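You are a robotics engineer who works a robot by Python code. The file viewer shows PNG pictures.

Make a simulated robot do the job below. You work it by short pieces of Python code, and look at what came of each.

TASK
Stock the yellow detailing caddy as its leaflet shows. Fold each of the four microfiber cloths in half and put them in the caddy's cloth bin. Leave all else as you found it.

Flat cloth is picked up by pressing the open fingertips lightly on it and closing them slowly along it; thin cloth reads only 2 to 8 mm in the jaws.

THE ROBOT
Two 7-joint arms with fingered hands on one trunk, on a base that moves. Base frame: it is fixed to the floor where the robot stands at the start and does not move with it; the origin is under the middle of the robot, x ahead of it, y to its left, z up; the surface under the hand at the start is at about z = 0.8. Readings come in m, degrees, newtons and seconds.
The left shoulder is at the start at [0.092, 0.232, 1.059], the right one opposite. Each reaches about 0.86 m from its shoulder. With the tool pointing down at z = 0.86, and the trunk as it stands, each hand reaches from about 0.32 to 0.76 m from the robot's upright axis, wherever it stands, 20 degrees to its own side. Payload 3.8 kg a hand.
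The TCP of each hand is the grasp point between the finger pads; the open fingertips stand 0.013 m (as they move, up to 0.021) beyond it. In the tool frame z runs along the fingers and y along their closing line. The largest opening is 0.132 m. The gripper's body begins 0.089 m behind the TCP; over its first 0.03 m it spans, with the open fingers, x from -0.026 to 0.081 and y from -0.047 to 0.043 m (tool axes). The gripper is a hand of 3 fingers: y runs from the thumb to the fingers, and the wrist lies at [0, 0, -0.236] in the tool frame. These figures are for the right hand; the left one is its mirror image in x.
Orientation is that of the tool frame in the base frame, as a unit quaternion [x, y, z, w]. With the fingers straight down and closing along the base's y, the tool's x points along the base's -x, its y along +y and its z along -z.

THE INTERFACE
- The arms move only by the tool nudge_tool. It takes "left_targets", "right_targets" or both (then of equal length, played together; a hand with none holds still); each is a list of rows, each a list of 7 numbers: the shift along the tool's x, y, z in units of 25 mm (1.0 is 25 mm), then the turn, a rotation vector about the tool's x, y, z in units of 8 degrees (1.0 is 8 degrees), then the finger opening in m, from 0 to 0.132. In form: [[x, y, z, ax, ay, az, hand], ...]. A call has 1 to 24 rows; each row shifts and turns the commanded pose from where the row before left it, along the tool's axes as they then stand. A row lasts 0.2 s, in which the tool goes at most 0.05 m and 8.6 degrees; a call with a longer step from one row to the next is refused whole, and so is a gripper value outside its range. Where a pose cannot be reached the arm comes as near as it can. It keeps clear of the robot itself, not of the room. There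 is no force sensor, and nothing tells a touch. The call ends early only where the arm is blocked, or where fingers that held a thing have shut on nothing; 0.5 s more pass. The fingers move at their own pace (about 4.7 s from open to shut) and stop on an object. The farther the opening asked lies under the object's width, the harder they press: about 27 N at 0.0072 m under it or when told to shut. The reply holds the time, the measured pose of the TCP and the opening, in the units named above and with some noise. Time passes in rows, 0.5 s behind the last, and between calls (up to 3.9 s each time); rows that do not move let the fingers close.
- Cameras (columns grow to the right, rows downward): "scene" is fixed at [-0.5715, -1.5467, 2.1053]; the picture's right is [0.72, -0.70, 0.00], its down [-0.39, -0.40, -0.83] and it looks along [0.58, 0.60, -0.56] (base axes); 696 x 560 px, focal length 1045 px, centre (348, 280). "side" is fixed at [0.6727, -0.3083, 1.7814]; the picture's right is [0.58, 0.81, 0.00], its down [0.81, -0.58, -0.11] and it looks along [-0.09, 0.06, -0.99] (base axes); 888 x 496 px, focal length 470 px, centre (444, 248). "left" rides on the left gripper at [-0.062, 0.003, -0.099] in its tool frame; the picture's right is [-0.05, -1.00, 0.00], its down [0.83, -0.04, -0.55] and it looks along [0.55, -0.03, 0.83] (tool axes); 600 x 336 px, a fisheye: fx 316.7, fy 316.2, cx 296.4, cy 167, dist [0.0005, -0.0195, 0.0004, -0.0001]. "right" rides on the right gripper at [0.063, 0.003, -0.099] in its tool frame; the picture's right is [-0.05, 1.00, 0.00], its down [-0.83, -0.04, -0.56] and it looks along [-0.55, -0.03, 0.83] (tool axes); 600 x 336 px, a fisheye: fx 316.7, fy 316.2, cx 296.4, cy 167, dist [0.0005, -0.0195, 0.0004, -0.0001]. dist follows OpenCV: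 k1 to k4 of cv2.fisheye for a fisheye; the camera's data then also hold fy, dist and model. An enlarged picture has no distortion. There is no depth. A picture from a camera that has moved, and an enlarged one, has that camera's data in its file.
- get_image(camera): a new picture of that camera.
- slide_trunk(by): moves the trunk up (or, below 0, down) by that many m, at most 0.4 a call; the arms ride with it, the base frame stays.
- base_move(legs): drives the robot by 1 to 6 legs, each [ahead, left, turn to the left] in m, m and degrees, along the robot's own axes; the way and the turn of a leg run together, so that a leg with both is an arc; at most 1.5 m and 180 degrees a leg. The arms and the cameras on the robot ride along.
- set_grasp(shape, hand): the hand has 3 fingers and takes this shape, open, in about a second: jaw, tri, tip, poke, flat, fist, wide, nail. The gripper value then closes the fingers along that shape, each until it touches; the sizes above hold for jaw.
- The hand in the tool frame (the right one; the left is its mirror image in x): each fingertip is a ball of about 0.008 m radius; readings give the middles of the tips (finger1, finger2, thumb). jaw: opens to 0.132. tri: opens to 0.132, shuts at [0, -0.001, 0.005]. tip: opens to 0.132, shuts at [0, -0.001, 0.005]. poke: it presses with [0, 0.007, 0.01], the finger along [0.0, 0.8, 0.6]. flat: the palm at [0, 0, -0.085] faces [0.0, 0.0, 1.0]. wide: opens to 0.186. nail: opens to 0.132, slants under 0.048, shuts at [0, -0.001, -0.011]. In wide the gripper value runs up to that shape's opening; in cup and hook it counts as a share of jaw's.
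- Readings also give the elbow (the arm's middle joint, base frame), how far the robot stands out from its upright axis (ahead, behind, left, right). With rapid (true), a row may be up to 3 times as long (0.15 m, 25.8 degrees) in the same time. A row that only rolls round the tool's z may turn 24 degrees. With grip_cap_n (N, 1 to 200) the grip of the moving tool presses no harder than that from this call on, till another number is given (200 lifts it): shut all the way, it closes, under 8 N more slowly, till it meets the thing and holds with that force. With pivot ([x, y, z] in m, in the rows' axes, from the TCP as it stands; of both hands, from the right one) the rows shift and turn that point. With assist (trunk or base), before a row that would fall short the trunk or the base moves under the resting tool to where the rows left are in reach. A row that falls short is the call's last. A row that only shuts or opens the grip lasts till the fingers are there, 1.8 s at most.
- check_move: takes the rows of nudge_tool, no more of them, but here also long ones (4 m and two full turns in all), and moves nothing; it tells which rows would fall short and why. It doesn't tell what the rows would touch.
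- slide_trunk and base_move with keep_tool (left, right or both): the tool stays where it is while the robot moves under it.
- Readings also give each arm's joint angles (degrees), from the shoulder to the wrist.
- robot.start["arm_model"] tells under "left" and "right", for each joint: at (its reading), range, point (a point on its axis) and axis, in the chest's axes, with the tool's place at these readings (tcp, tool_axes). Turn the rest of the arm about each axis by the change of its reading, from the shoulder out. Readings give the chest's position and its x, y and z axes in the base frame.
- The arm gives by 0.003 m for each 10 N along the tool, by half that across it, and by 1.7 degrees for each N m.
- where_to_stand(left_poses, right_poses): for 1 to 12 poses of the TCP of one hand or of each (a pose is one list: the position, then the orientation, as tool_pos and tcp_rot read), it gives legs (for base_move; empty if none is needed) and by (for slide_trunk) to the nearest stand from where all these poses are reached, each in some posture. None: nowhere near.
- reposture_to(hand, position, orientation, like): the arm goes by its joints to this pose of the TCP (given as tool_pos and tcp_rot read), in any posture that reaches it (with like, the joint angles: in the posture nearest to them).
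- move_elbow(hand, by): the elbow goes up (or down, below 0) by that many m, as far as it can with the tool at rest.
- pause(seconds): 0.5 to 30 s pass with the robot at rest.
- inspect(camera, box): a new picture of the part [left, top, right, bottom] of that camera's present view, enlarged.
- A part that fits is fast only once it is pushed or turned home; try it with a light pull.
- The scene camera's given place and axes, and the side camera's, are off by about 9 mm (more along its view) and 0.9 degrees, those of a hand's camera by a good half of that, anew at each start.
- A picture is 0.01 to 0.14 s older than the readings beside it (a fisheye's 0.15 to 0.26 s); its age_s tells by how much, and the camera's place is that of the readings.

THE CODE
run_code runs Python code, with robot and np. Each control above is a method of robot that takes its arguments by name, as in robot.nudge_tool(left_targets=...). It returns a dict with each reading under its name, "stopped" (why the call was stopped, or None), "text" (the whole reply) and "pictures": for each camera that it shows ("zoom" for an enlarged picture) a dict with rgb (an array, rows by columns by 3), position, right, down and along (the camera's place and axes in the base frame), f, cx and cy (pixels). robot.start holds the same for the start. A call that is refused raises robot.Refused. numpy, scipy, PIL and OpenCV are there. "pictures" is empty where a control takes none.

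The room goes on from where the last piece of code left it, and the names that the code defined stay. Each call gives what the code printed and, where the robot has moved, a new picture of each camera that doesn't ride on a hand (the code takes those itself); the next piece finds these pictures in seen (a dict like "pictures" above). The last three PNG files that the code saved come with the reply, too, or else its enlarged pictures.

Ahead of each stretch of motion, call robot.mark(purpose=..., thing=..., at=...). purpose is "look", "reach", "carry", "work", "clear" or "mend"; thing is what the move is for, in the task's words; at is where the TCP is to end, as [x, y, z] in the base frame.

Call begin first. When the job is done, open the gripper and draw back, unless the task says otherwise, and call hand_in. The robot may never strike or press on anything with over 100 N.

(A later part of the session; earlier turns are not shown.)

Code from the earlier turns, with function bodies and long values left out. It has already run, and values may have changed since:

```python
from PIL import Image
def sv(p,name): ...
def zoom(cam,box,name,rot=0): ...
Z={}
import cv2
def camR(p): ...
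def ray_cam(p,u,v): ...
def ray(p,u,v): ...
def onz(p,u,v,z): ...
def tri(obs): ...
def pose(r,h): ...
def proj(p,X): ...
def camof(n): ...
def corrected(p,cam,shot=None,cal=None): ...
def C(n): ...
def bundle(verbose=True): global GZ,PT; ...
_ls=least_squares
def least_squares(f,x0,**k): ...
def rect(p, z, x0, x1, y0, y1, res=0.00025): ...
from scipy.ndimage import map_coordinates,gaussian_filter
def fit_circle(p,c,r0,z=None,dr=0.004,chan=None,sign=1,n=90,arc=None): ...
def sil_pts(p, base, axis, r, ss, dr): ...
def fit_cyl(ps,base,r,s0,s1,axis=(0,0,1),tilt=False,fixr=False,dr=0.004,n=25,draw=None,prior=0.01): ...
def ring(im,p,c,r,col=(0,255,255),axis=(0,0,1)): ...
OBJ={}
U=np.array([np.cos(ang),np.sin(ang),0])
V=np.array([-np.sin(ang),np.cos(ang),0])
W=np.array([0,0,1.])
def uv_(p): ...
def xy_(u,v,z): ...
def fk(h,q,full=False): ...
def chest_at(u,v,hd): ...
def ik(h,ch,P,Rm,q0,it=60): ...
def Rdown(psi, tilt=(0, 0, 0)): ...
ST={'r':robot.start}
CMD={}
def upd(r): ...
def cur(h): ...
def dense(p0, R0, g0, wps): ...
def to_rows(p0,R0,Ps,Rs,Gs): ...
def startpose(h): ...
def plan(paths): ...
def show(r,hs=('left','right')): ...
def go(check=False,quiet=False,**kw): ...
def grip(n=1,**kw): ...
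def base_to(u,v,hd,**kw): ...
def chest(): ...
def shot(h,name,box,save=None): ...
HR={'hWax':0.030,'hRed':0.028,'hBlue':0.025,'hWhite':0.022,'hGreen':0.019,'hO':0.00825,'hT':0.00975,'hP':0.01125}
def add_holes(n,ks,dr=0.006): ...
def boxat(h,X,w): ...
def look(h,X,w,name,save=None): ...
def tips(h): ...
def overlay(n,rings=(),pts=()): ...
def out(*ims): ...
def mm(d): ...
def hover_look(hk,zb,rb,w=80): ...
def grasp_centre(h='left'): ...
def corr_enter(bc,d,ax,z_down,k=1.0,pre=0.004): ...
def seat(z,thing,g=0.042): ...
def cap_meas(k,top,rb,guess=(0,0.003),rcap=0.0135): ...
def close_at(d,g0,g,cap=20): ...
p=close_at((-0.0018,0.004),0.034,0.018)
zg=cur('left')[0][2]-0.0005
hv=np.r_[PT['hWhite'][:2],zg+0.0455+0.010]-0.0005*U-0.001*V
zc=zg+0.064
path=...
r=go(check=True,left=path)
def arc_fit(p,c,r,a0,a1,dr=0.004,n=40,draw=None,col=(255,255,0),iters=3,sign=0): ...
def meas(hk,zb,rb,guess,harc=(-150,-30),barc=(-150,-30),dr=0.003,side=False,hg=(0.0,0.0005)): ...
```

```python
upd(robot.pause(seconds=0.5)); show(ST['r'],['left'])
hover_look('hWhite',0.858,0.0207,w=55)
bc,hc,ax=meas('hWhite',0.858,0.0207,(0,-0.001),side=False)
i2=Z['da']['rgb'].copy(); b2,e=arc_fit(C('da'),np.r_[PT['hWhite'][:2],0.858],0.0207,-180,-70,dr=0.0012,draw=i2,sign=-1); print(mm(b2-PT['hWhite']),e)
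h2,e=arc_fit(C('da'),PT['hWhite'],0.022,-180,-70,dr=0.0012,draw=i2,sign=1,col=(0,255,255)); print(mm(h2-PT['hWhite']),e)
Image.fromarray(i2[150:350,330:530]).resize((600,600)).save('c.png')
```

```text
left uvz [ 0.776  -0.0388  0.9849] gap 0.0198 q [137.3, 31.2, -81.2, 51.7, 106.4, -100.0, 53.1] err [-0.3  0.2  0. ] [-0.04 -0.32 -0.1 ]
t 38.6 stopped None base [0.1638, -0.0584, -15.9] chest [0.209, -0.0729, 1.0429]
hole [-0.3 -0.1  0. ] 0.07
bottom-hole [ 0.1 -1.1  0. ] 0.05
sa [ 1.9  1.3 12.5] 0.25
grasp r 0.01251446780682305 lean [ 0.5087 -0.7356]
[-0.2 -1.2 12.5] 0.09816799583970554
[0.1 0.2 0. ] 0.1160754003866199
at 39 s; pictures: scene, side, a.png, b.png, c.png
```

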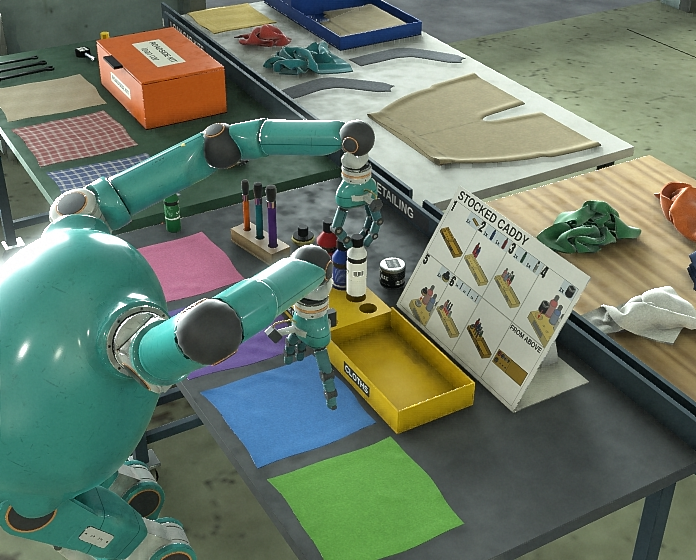

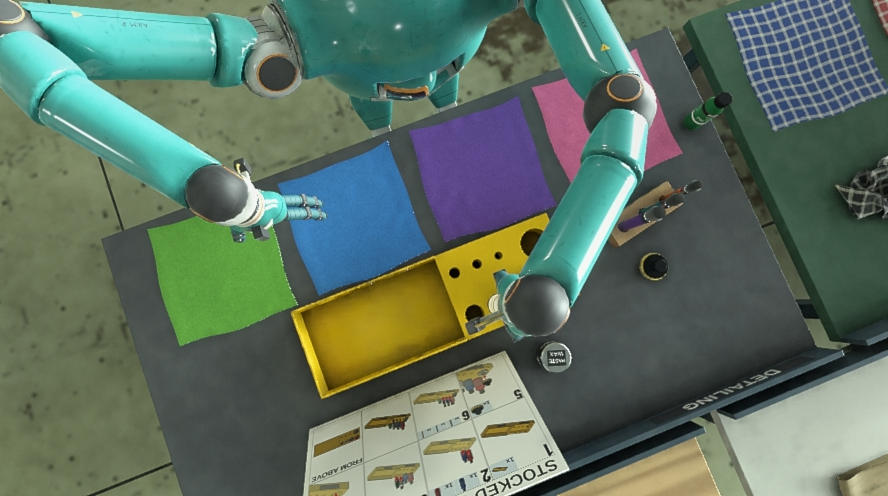

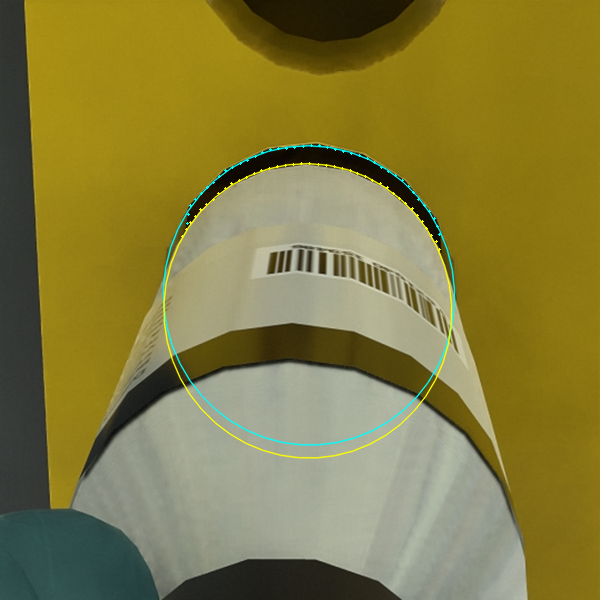

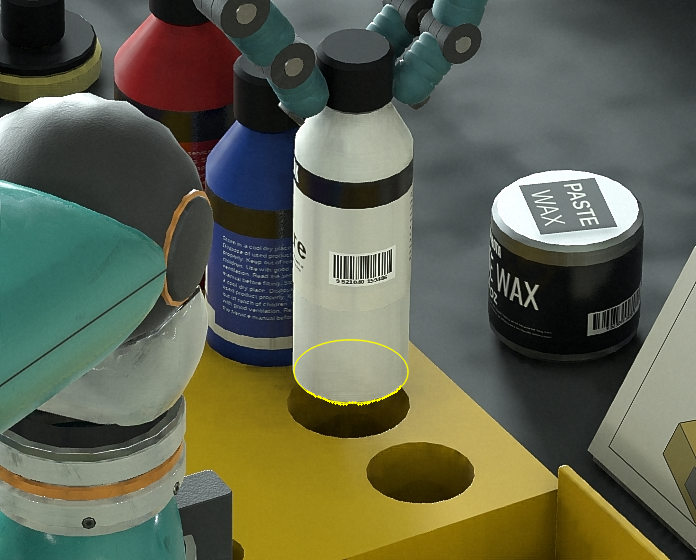

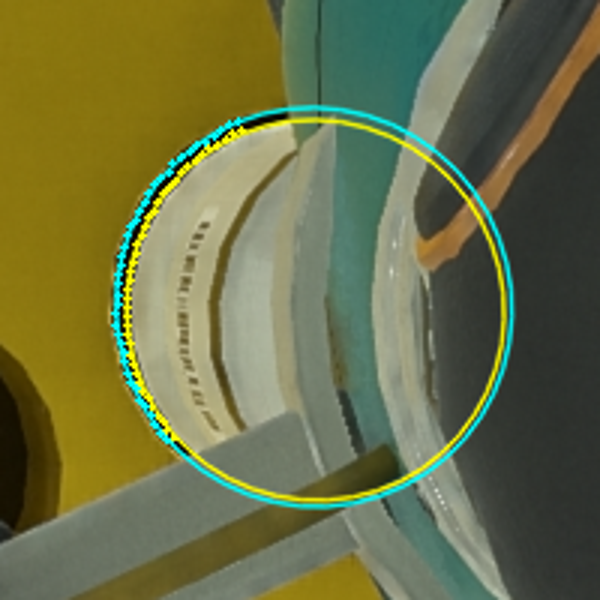

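```python
corr_enter(bc,(0.0,-0.0011),ax,0.019,k=0)
if abs(cur('left')[0][2]-CMD['left'][0][2])>0.001: raise RuntimeError('touch')
look('left',PT['hWhite'],60,'lb')
p=seat(zg+0.004,'white bottle')
green=np.r_[OBJ['green']['xy'],0.925-0.0075]-0.0015*U+0.0035*V
path=[dict(p=np.r_[p[:2],0.99],g=0.048,v=0.14,b=0.025),dict(p=xy_(0.62,0.06,0.995),R=Rdown(0),b=0.08),dict(p=green-0.06*V+[0,0,0.035],b=0.05),dict(p=green,v=0.1,g=0.046)]
r=go(check=True,left=path)
if 'every row' in r['text']:
    robot.mark(purpose='reach',thing='green bottle',at=green.tolist())
    go(left=path)
    look('left',green-[0,0,0.02],110,'la'); look('scene',green-[0,0,0.03],47,'sa')
    cap_meas('green',0.925,0.0175)
    out(np.array(Image.open('a.png')),overlay('sa',[(np.r_[OBJ['green']['xy'],0.925],0.012)],tips('left')),overlay('lb'))
```

```text
4 rows
left uvz [ 0.7765 -0.0379  0.9656] gap 0.0198 q [135.4, 32.1, -81.2, 54.5, 105.6, -98.1, 54.4] err [ 0.1 -0.1 -0.3] [-0.04 -0.32 -0.1 ]
t 39.9 stopped None base [0.1638, -0.0584, -15.9] chest [0.209, -0.0728, 1.0429]
[[-0.0118, 0.0197, 0.0051], [0.0123, 0.0166, 0.0048], [-0.0003, -0.0187, 0.0036]]
4 rows
left uvz [ 0.7765 -0.0381  0.9331] gap 0.0198 q [132.3, 32.7, -81.3, 57.9, 103.9, -95.3, 56.1] err [-0.  -0.2 -0.3] [ 0.05 -0.25 -0.1 ]
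t 41.1 stopped None base [0.1638, -0.0584, -15.9] chest [0.209, -0.0729, 1.0429]
left uvz [ 0.7765 -0.0381  0.9332] gap 0.0403 q [132.3, 32.7, -81.3, 58.0, 103.9, -95.2, 56.1] err [-0.  -0.2 -0.2] [-0.04 -0.32 -0.1 ]
t 42.3 stopped None base [0.1638, -0.0584, -15.9] chest [0.2089, -0.0729, 1.0429]
20 rows: every row is in reach
left fingertips at the last pose, as now bent (base frame): [[0.7, 0.334, 0.912], [0.706, 0.357, 0.911], [0.646, 0.359, 0.913]]
20 rows
left uvz [0.571  0.5038 0.9161] gap 0.0454 q [118.1, 123.0, -86.0, 104.3, 105.9, -91.5, 9.2] err [ 0.7  0.4 -1.4] [ 0.05 -0.25 -0.1 ]
t 46.7 stopped None base [0.1638, -0.0584, -15.9] chest [0.2088, -0.0729, 1.0433]
bottom-tcp [   1.6    1.8 -114.1] 0.08 cap-tcp [1.5 1.2 6.9] 0.18
at 47 s; pictures: scene, side, a.png, b.png, c.png
```

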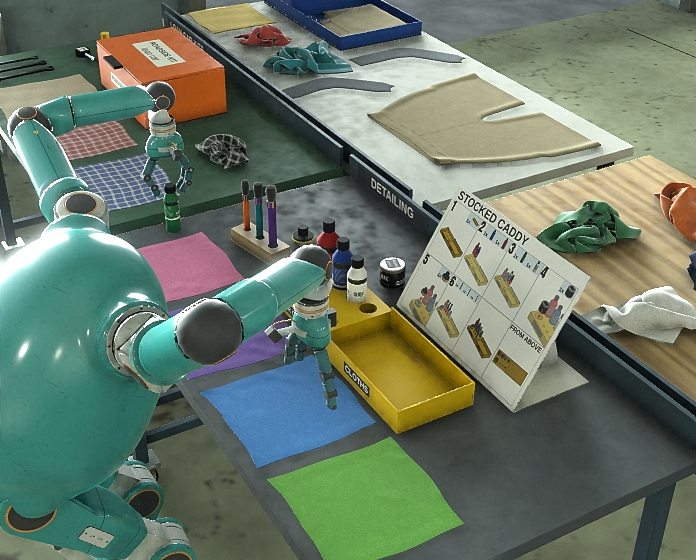

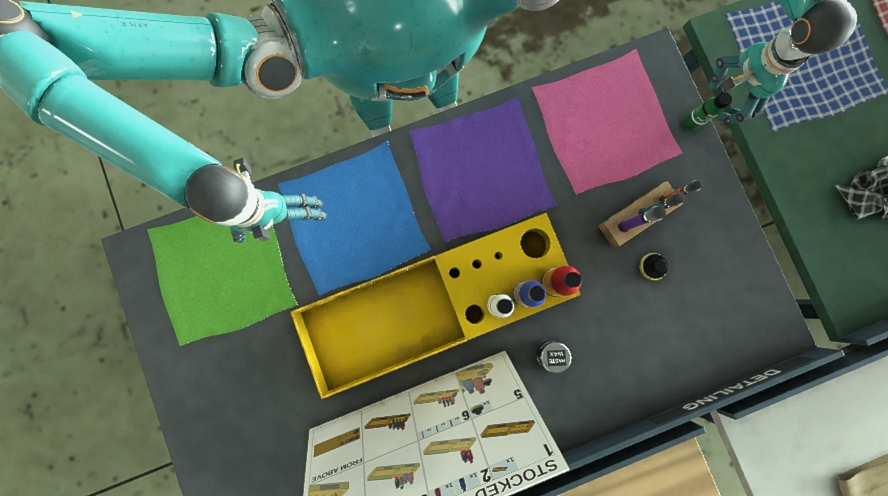

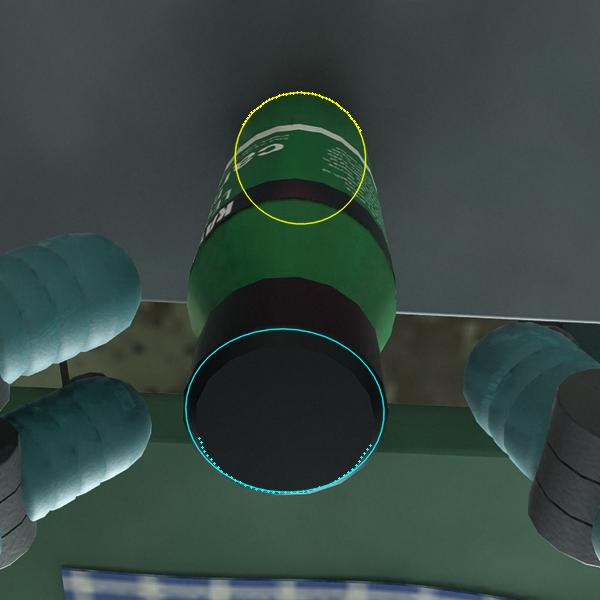

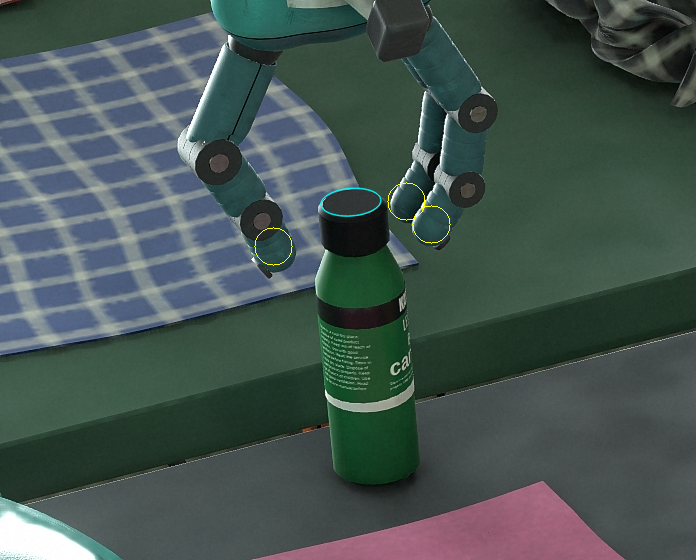

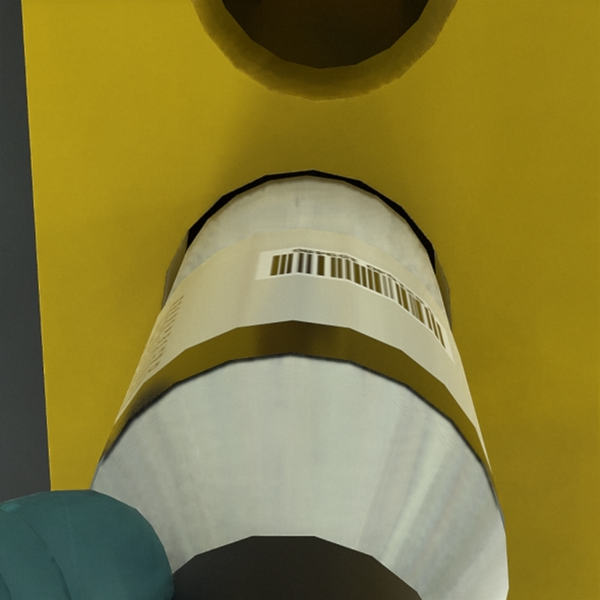

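```python
grip(left=0.018,grip_cap_n=20); print(ST['r']['left_fingertips']); p=CMD['left'][0]
zg=cur('left')[0][2]-0.001
robot.mark(purpose='carry',thing='green bottle',at=[*PT['hGreen'][:2],zg+0.005])
hv=np.r_[PT['hGreen'][:2],zg+0.0455+0.010]-0.001*U-0.001*V
zc=zg+0.064
path=[dict(p=p+[0,0,0.025],v=0.1,b=0.02),dict(p=xy_(0.59,0.22,zc),b=0.06,v=0.2),dict(p=xy_(0.69,-0.092,zc),b=0.07,v=0.2),dict(p=hv+[0,0,0.005],b=0.01,v=0.12),dict(p=hv,v=0.05)]
r=go(check=True,left=path)
def settle(): upd(robot.pause(seconds=0.5))
if 'every row' in r['text'] and ST['r']['left_finger_gap']>0.019:
    go(left=path); settle(); print(ST['r']['left_fingertips'])
    hover_look('hGreen',0.857,0.0176,w=55)
    bc,hc,ax=meas('hGreen',0.857,0.0176,(0,0.001),dr=0.004,side=False)
```

```text
left uvz [0.5709 0.5036 0.9161] gap 0.0211 q [118.1, 123.0, -86.0, 104.3, 105.8, -91.5, 9.3] err [ 0.6  0.2 -1.4] [ 0.05 -0.25 -0.1 ]
t 48.0 stopped None base [0.1638, -0.0584, -15.9] chest [0.2088, -0.0729, 1.0433]
[[-0.0124, 0.0179, 0.0038], [0.0122, 0.0181, 0.0051], [-0.0004, -0.0169, 0.0035]]
22 rows: every row is in reach
left fingertips at the last pose, as now bent (base frame): [[0.745, -0.289, 0.966], [0.751, -0.265, 0.965], [0.714, -0.269, 0.967]]
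22 rows
left uvz [ 0.7752 -0.09    0.9694] gap 0.0211 q [137.6, 20.9, -81.2, 39.7, 105.6, -99.7, 51.2] err [-0.6 -0.2 -1.2] [-0.05  0.25 -0.1 ]
t 52.9 stopped None base [0.1638, -0.0584, -15.9] chest [0.209, -0.0729, 1.0429]
[[-0.0119, 0.0177, 0.0045], [0.0122, 0.0181, 0.0051], [0.0001, -0.0182, 0.0029]]
hole [-0.6 -0.3  0. ] 0.06
bottom-hole [-1. -1.  0.] 0.08
sa [-0.1  0.4 11.5] 0.29
grasp r 0.01206375746772679 lean [1.0411 0.3005]
at 53 s; pictures: scene, side, c.png, a.png, b.png
```

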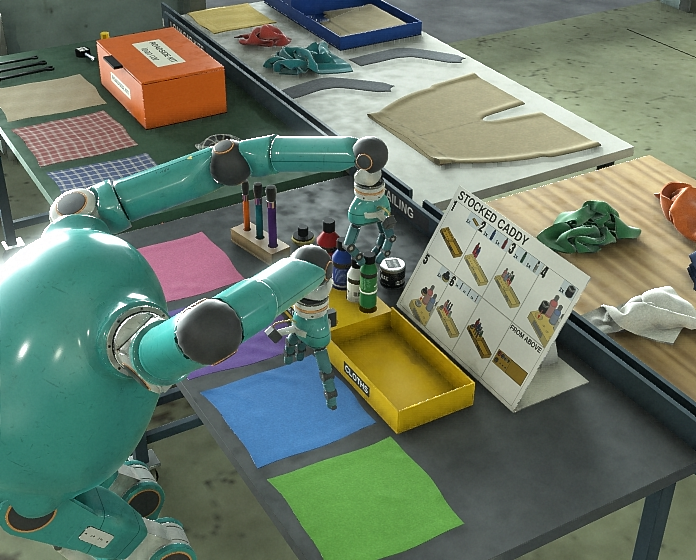

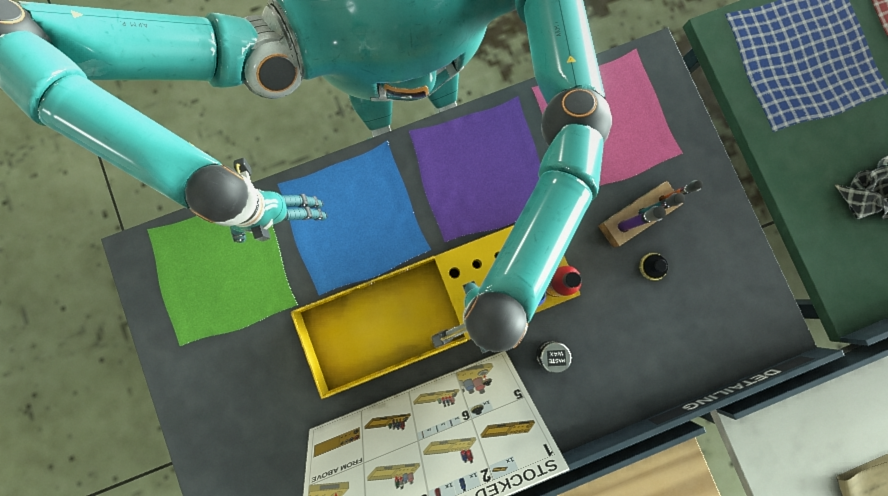

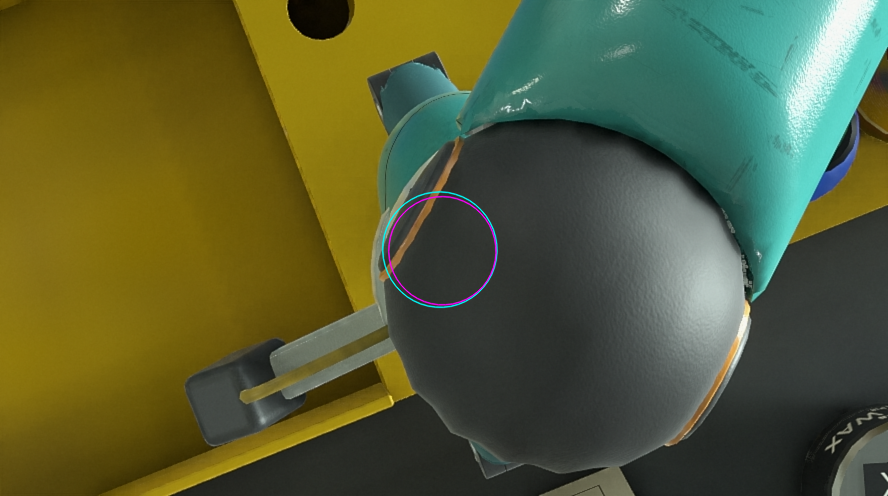

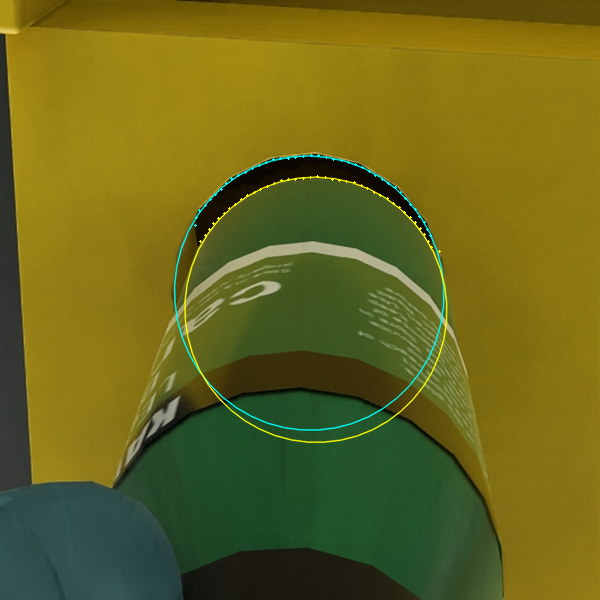

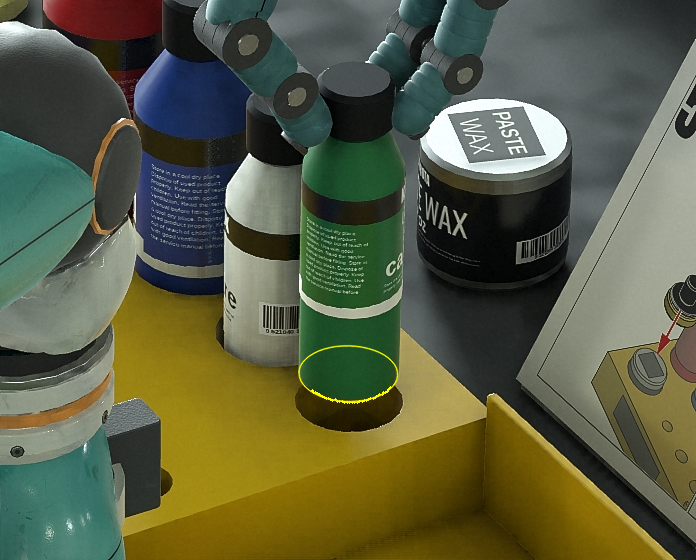

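```python
corr_enter(bc,(-0.0008,-0.0008),ax,0.019,k=0.5)
if abs(cur('left')[0][2]-CMD['left'][0][2])>0.002: raise RuntimeError('touch')
p=seat(zg+0.006,'green bottle')
go(left=[dict(p=np.r_[p[:2],0.975],g=0.055,v=0.14,b=0.02),dict(p=xy_(0.785,-0.075,1.0),g=0.066,v=0.14)])
wax=np.r_[OBJ['wax']['xy'],0.855]
robot.mark(purpose='reach',thing='paste wax tin',at=wax.tolist())
base_to(0.2,0.04,-37,keep_tool='left')
print(ST['r']['text'])
look('scene',np.r_[PT['hWhite'][:2],0.88],60,'sa'); look('side',PT['hBlue'],42,'da')
out(*[overlay(n,[(PT[k],HR[k]) for k in HR]) for n in ['sa','da']])
```

```text
4 rows
left uvz [ 0.7751 -0.0893  0.9511] gap 0.0211 q [135.8, 22.3, -81.3, 44.2, 104.4, -97.4, 53.6] err [-0.4 -0.  -0.5] [-0.1 -0.1 -0.1]
t 54.4 stopped None base [0.1638, -0.0584, -15.9] chest [0.209, -0.0729, 1.0429]
[[-0.0119, 0.0177, 0.0045], [0.0122, 0.0181, 0.0051], [0.0001, -0.0182, 0.0029]]
4 rows
left uvz [ 0.7756 -0.0894  0.9206] gap 0.0211 q [132.8, 23.1, -81.4, 47.9, 102.8, -94.6, 55.5] err [ 0.1 -0.2 -0.5] [-0.1 -0.1 -0.1]
t 55.6 stopped None base [0.1638, -0.0584, -15.9] chest [0.209, -0.0729, 1.0429]
left uvz [ 0.7751 -0.0892  0.9212] gap 0.0416 q [132.9, 23.1, -81.4, 47.9, 102.8, -94.6, 55.5] err [-0.4  0.1  0.1] [-0.17 -0.01 -0.1 ]
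t 56.8 stopped None base [0.1638, -0.0584, -15.9] chest [0.2089, -0.0729, 1.0429]
6 rows
left uvz [ 0.7839 -0.0743  1.    ] gap 0.0653 q [140.0, 20.9, -81.1, 34.6, 105.4, -102.5, 47.2] err [-0.9  0.9  0. ] [-0.17 -0.01 -0.1 ]
t 58.4 stopped None base [0.1638, -0.0584, -15.9] chest [0.2088, -0.0729, 1.0431]
left uvz [ 0.7842 -0.0734  0.9996] gap 0.0653 q [136.4, 53.7, -82.0, 74.1, 108.7, -99.9, 74.3]
right uvz [ 0.3805 -0.3918  0.9469] gap 0.1318 q [55.7, 133.4, -14.1, 132.4, -50.6, 76.0, 128.4]
t 61.9 stopped None base [0.2013, -0.0086, -36.4] chest [0.2403, -0.0394, 1.0431]
base uv [0.1975 0.0399 0.    ]
clock: 61.9
left_tool_pos: [0.7437, -0.2592, 0.9996]
left_tcp_rot: [0.787, 0.617, 0.004, 0.004]
left_finger_gap: 0.0653
left_shape: jaw
left_fingertips: [[-0.012, 0.0409, 0.0053], [0.0118, 0.0412, 0.0048], [0.0012, -0.0419, 0.0037]]
left_joint angles: [136.4, 53.7, -82.0, 74.1, 108.7, -99.9, 74.3]
left_elbow: [0.7041, 0.0322, 1.175]
right_tool_pos: [0.2755, -0.4716, 0.9469]
right_tcp_rot: [0.316, 0.949, 0.002, -0.002]
right_finger_gap: 0.1318
right_shape: jaw
right_fingertips: [[0.0124, 0.0741, 0.0051], [-0.0127, 0.0743, 0.0052], [0.0001, -0.0753, 0.0043]]
right_joint angles: [55.7, 133.4, -14.1, 132.4, -50.6, 76.0, 128.4]
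right_elbow: [-0.0171, -0.458, 1.2381]
trunk travel left (down, up): [-0.344, 0.138]
robot x, y, heading: [0.2013, -0.0086, -36.4]
stands out: [0.66, 0.28, 0.4, 0.57]
chest position: [0.2403, -0.0394, 1.0431]
chest axes: [[0.6985, -0.5181, -0.4935], [0.5958, 0.8031, 0.0002], [0.3963, -0.2942, 0.8697]]
at 62 s; pictures: scene, side, a.png, b.png
```

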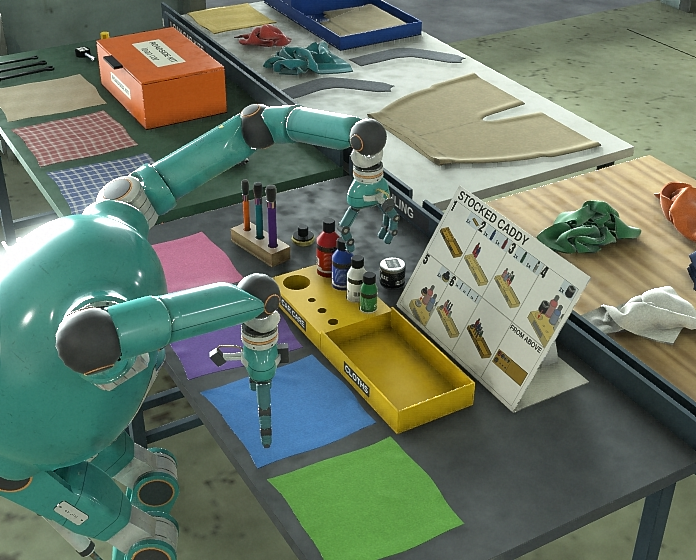

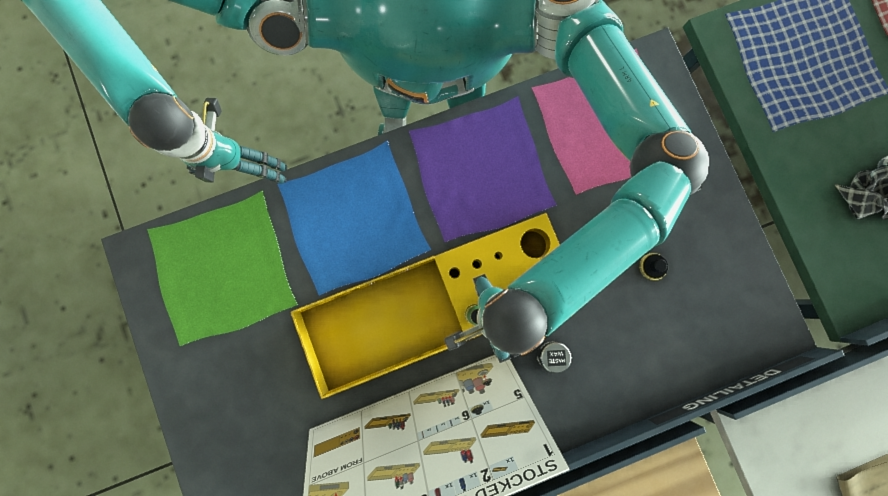

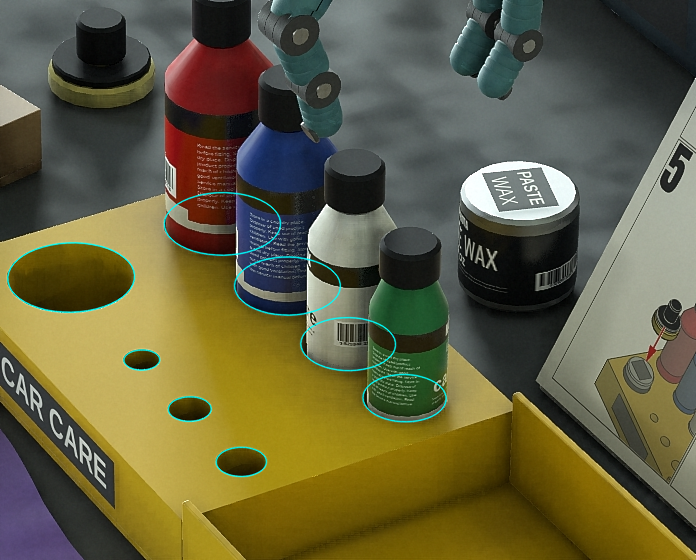

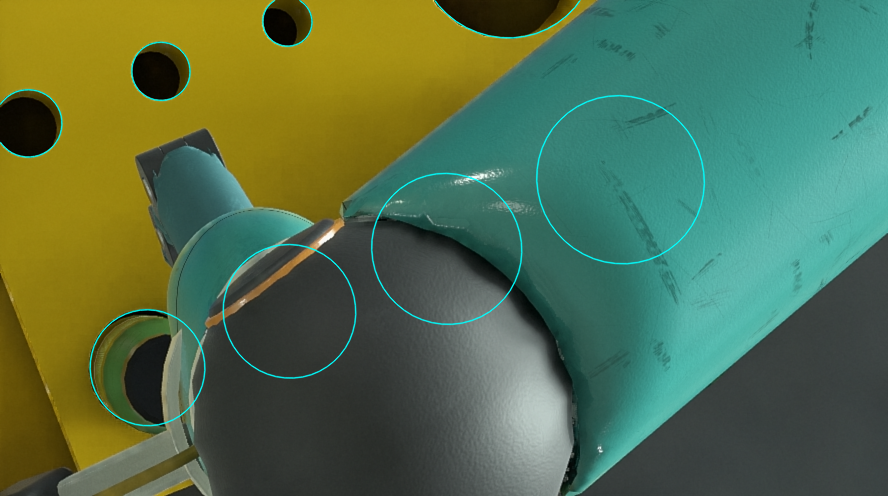

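```python
Rw=Rdown(-30)
wax=np.r_[OBJ['wax']['xy'],0.853]
path=[dict(p=xy_(0.885,0.015,0.995),R=Rw,g=0.078,b=0.04),dict(p=wax+[0,0,0.05],b=0.02),dict(p=wax,v=0.08,g=0.074)]
r=go(check=True,left=path)
if 'every row' in r['text']:
    robot.mark(purpose='reach',thing='paste wax tin',at=wax.tolist())
    go(left=path)
    look('left',wax,140,'la'); look('scene',wax,47,'sa')
    out(*[overlay(n,[(np.r_[OBJ['wax']['xy'],0.855],0.027)],tips('left')) for n in ['la','sa']])
```

```text
12 rows: every row is in reach
left fingertips at the last pose, as now bent (base frame): [[0.912, -0.231, 0.848], [0.929, -0.213, 0.848], [0.861, -0.164, 0.849]]
12 rows
left uvz [0.9117 0.0257 0.8528] gap 0.0739 q [118.3, 57.4, -83.2, 58.5, 99.9, -88.9, 20.0] err [ 0.3  0.  -0.2] [0.11 0.04 0.28]
t 64.8 stopped None base [0.2013, -0.0086, -36.4] chest [0.2404, -0.0391, 1.0435]
at 65 s; pictures: scene, side, a.png, b.png
```

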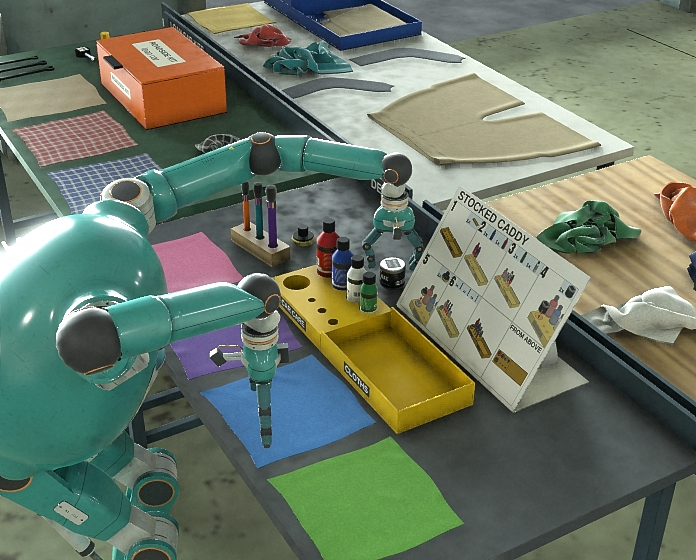

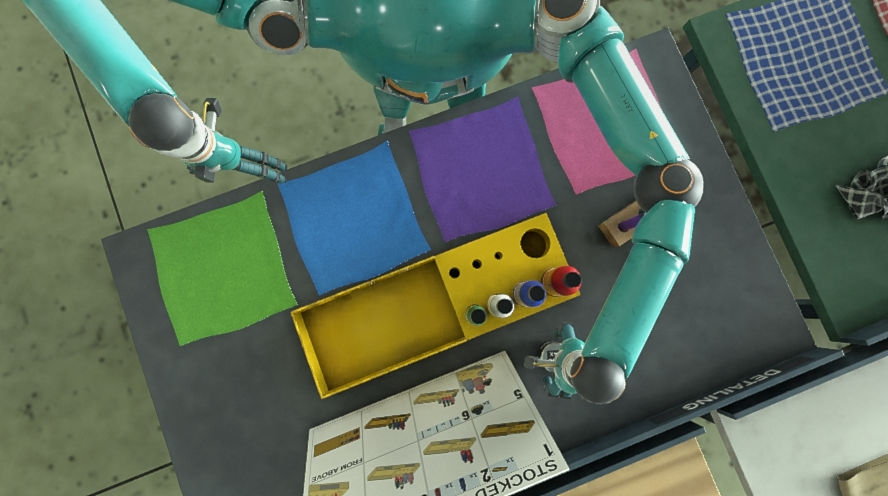

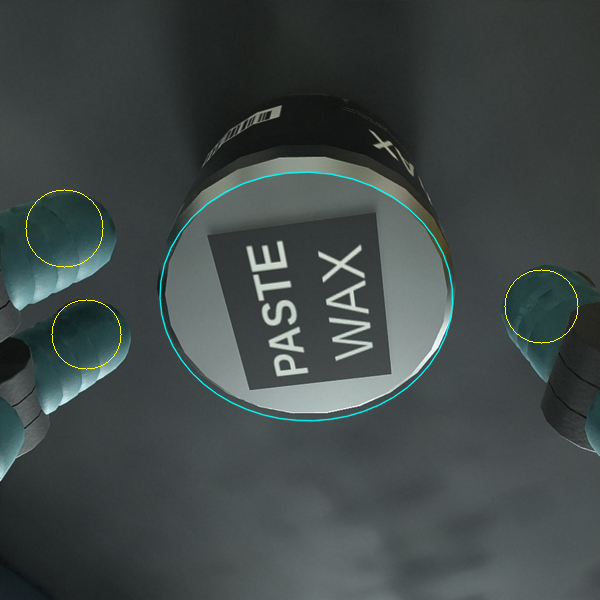

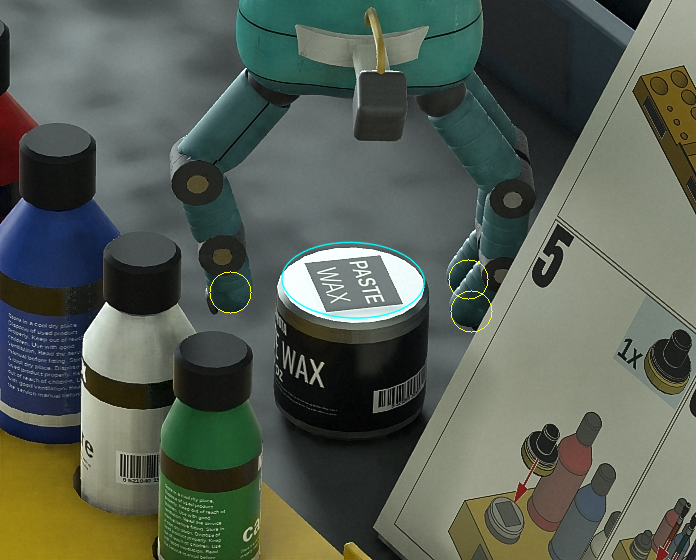

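```python
p=close_at((0,-0.0005,-0.0012),0.066,0.049)
zg=cur('left')[0][2]
robot.mark(purpose='carry',thing='paste wax tin',at=[*PT['hWax'][:2],zg+0.007])
Rp=Rdown(-85)
hv=np.r_[PT['hWax'][:2],zg+0.0455+0.010]
path=[dict(p=p+[0,0,0.05],v=0.12,b=0.03),dict(p=xy_(0.87,0.04,1.05),R=Rdown(-42),b=0.04,v=0.2),dict(p=xy_(0.69,0.076,1.05),R=Rdown(-72),b=0.04,v=0.2),dict(p=hv+[0,0,0.04],R=Rp,b=0.01,v=0.18),dict(p=hv,v=0.07)]
r=go(check=True,left=path)
if 'every row' in r['text'] and ST['r']['left_finger_gap']>0.0505:
    go(left=path); settle(); print(ST['r']['left_fingertips'])
    hover_look('hWax',0.857,0.0285,w=90)
```

```text
left uvz [0.9115 0.0258 0.8516] gap 0.0512 q [118.2, 57.4, -83.2, 58.6, 99.9, -88.8, 20.1] err [ 0.3  0.6 -0.2] [0.11 0.04 0.28]
t 67.2 stopped None base [0.2013, -0.0086, -36.4] chest [0.2404, -0.0391, 1.0435]
[[-0.0115, 0.0339, 0.005], [0.0123, 0.0335, 0.0038], [-0.0002, -0.0339, 0.0045]]
18 rows: every row is in reach
left fingertips at the last pose, as now bent (base frame): [[0.673, -0.123, 0.902], [0.697, -0.128, 0.902], [0.695, -0.058, 0.903]]
18 rows
left uvz [0.6918 0.0762 0.9068] gap 0.0512 q [125.3, 84.7, -80.5, 121.1, 107.2, -88.5, 1.6] err [-0.1  0.2 -0.3] [0.   0.   0.04]
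t 71.1 stopped None base [0.2013, -0.0086, -36.4] chest [0.2405, -0.0392, 1.0432]
[[-0.0115, 0.0339, 0.005], [0.0123, 0.0335, 0.0038], [-0.0002, -0.0339, 0.0045]]
at 72 s; pictures: scene, side, a.png, b.png, c.png
```

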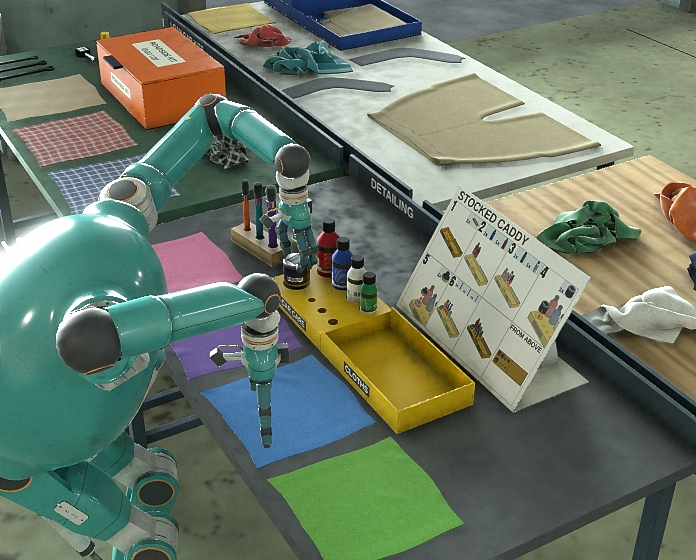

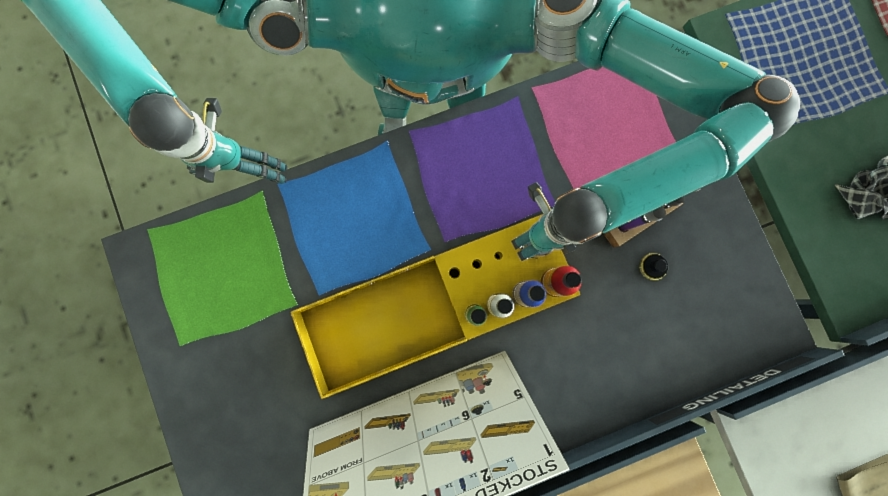

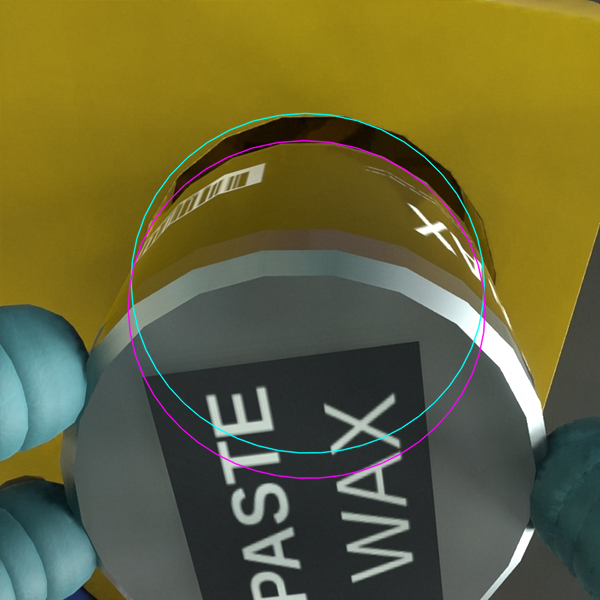

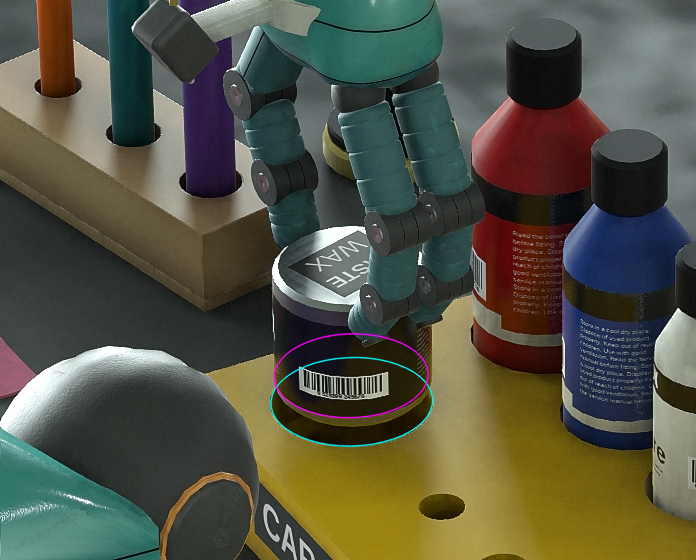

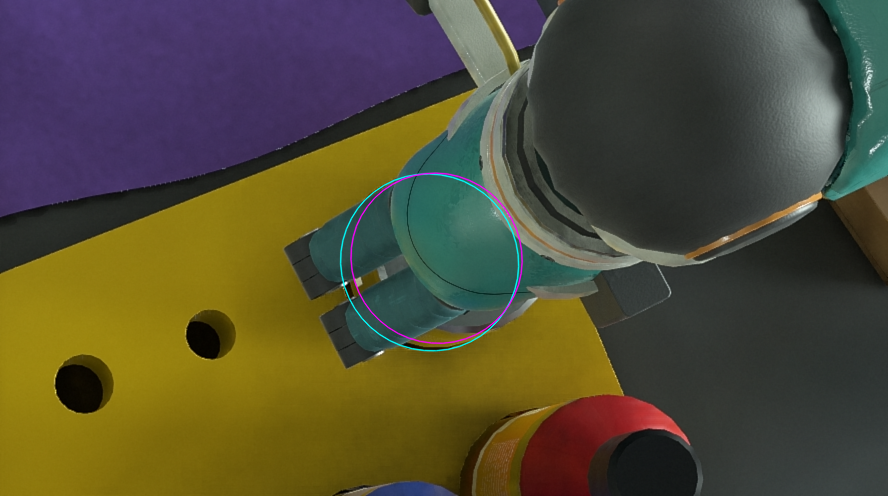

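```python
bc,hc,ax=meas('hWax',0.854,0.0287,(0,-0.001),harc=(110,235),barc=(125,235),dr=0.002,hg=(0.0003,0.002))
print(mm(bc-cur('left')[0]))
```

```text
hole [0.2 1.8 0. ] 0.1
bottom-hole [ 0.6 -0.9  0. ] 0.06
sa [ 0.6 -1.8  8.5] 0.35
grasp r 0.02684996504137003 lean [-1.1207 -2.063 ]
[  0.9   0.8 -52.7]
at 72 s; pictures: a.png, b.png
```

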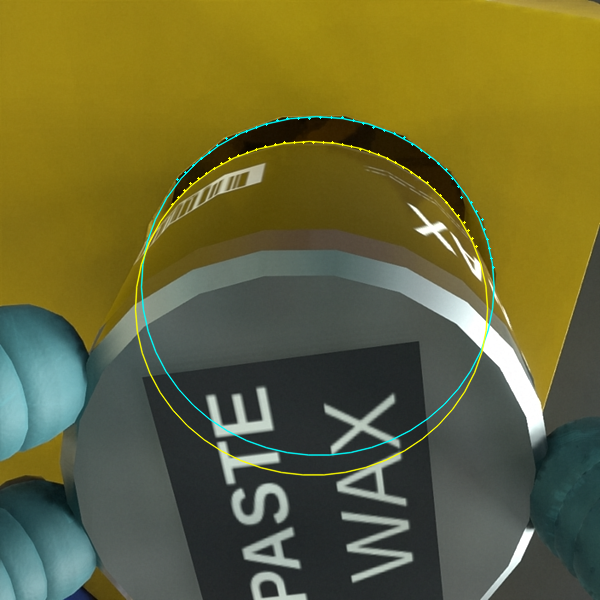

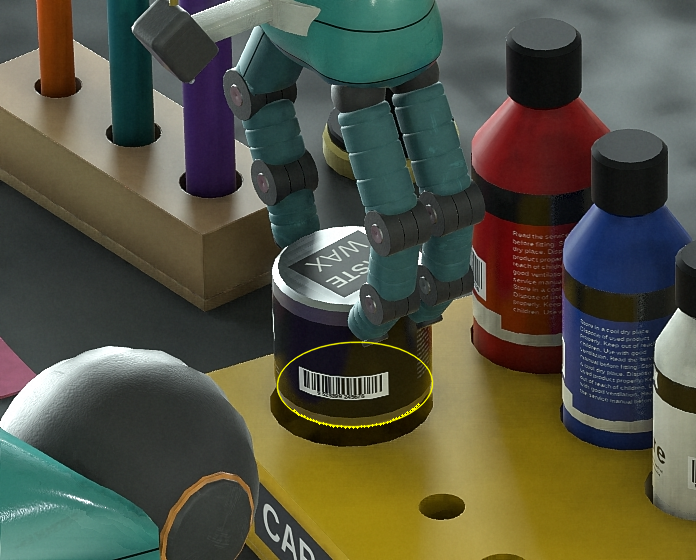

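```python
corr_enter(bc,(0.0005,-0.001),ax,0.017,k=0,pre=0.003)
if abs(cur('left')[0][2]-CMD['left'][0][2])>0.0015: raise RuntimeError('touch')
p=seat(0.8615,'paste wax tin',g=0.068)
app=np.r_[OBJ['app']['xy'],0.8335]-0.001*U+0.001*V
path=[dict(p=np.r_[p[:2],0.99],g=0.066,v=0.2,b=0.04),dict(p=xy_(0.76,0.17,1.035),R=Rdown(-50),g=0.055,b=0.04),dict(p=np.r_[app[:2],1.0]+0.01*U,R=Rdown(-15),g=0.046,b=0.04),dict(p=app+[0,0,0.05],R=Rdown(0),b=0.01),dict(p=app,v=0.08,g=0.044)]
r=go(check=True,left=path)
if 'every row' in r['text']:
    robot.mark(purpose='reach',thing='applicator',at=app.tolist())
    go(left=path)
    look('left',app,110,'la'); look('scene',app,47,'sa'); look('scene',PT['hWax'],47,'sb')
    out(*[overlay(n,[(np.r_[OBJ['app']['xy'],0.838],0.011)],tips('left')) for n in ['la','sa','sb']])
```

```text
3 rows
left uvz [0.6919 0.0772 0.8898] gap 0.0512 q [123.2, 84.7, -81.1, 122.1, 105.2, -86.6, 2.0] err [ 0.4  0.1 -0.3] [-0.12 -0.11  0.04]
t 72.5 stopped None base [0.2013, -0.0086, -36.4] chest [0.2405, -0.0392, 1.0432]
[[-0.0115, 0.0339, 0.005], [0.0123, 0.0335, 0.0038], [-0.0002, -0.0339, 0.0045]]
4 rows
left uvz [0.6917 0.0767 0.8613] gap 0.0512 q [119.8, 84.0, -82.2, 123.1, 101.7, -83.5, 2.8] err [ 0.1 -0.4 -0.2] [-0.12 -0.11  0.04]
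t 73.7 stopped None base [0.2013, -0.0086, -36.4] chest [0.2405, -0.0392, 1.0433]
left uvz [0.6918 0.0767 0.8614] gap 0.0666 q [119.8, 84.1, -82.2, 123.2, 101.6, -83.5, 2.8] err [ 0.2 -0.4 -0.1] [-0.12 -0.11  0.04]
t 74.8 stopped None base [0.2013, -0.0086, -36.4] chest [0.2404, -0.0392, 1.0433]
20 rows: every row is in reach
left fingertips at the last pose, as now bent (base frame): [[0.906, 0.066, 0.828], [0.913, 0.09, 0.828], [0.828, 0.098, 0.829]]
20 rows
left uvz [0.8233 0.2937 0.8329] gap 0.0442 q [113.9, 103.8, -92.7, 97.5, 103.2, -78.3, 39.9] err [ 0.2  0.1 -0.6] [ 0.16 -0.02  0.22]
t 79.2 stopped None base [0.2013, -0.0086, -36.4] chest [0.2403, -0.0392, 1.0433]
at 79 s; pictures: scene, side, a.png, b.png, c.png
```

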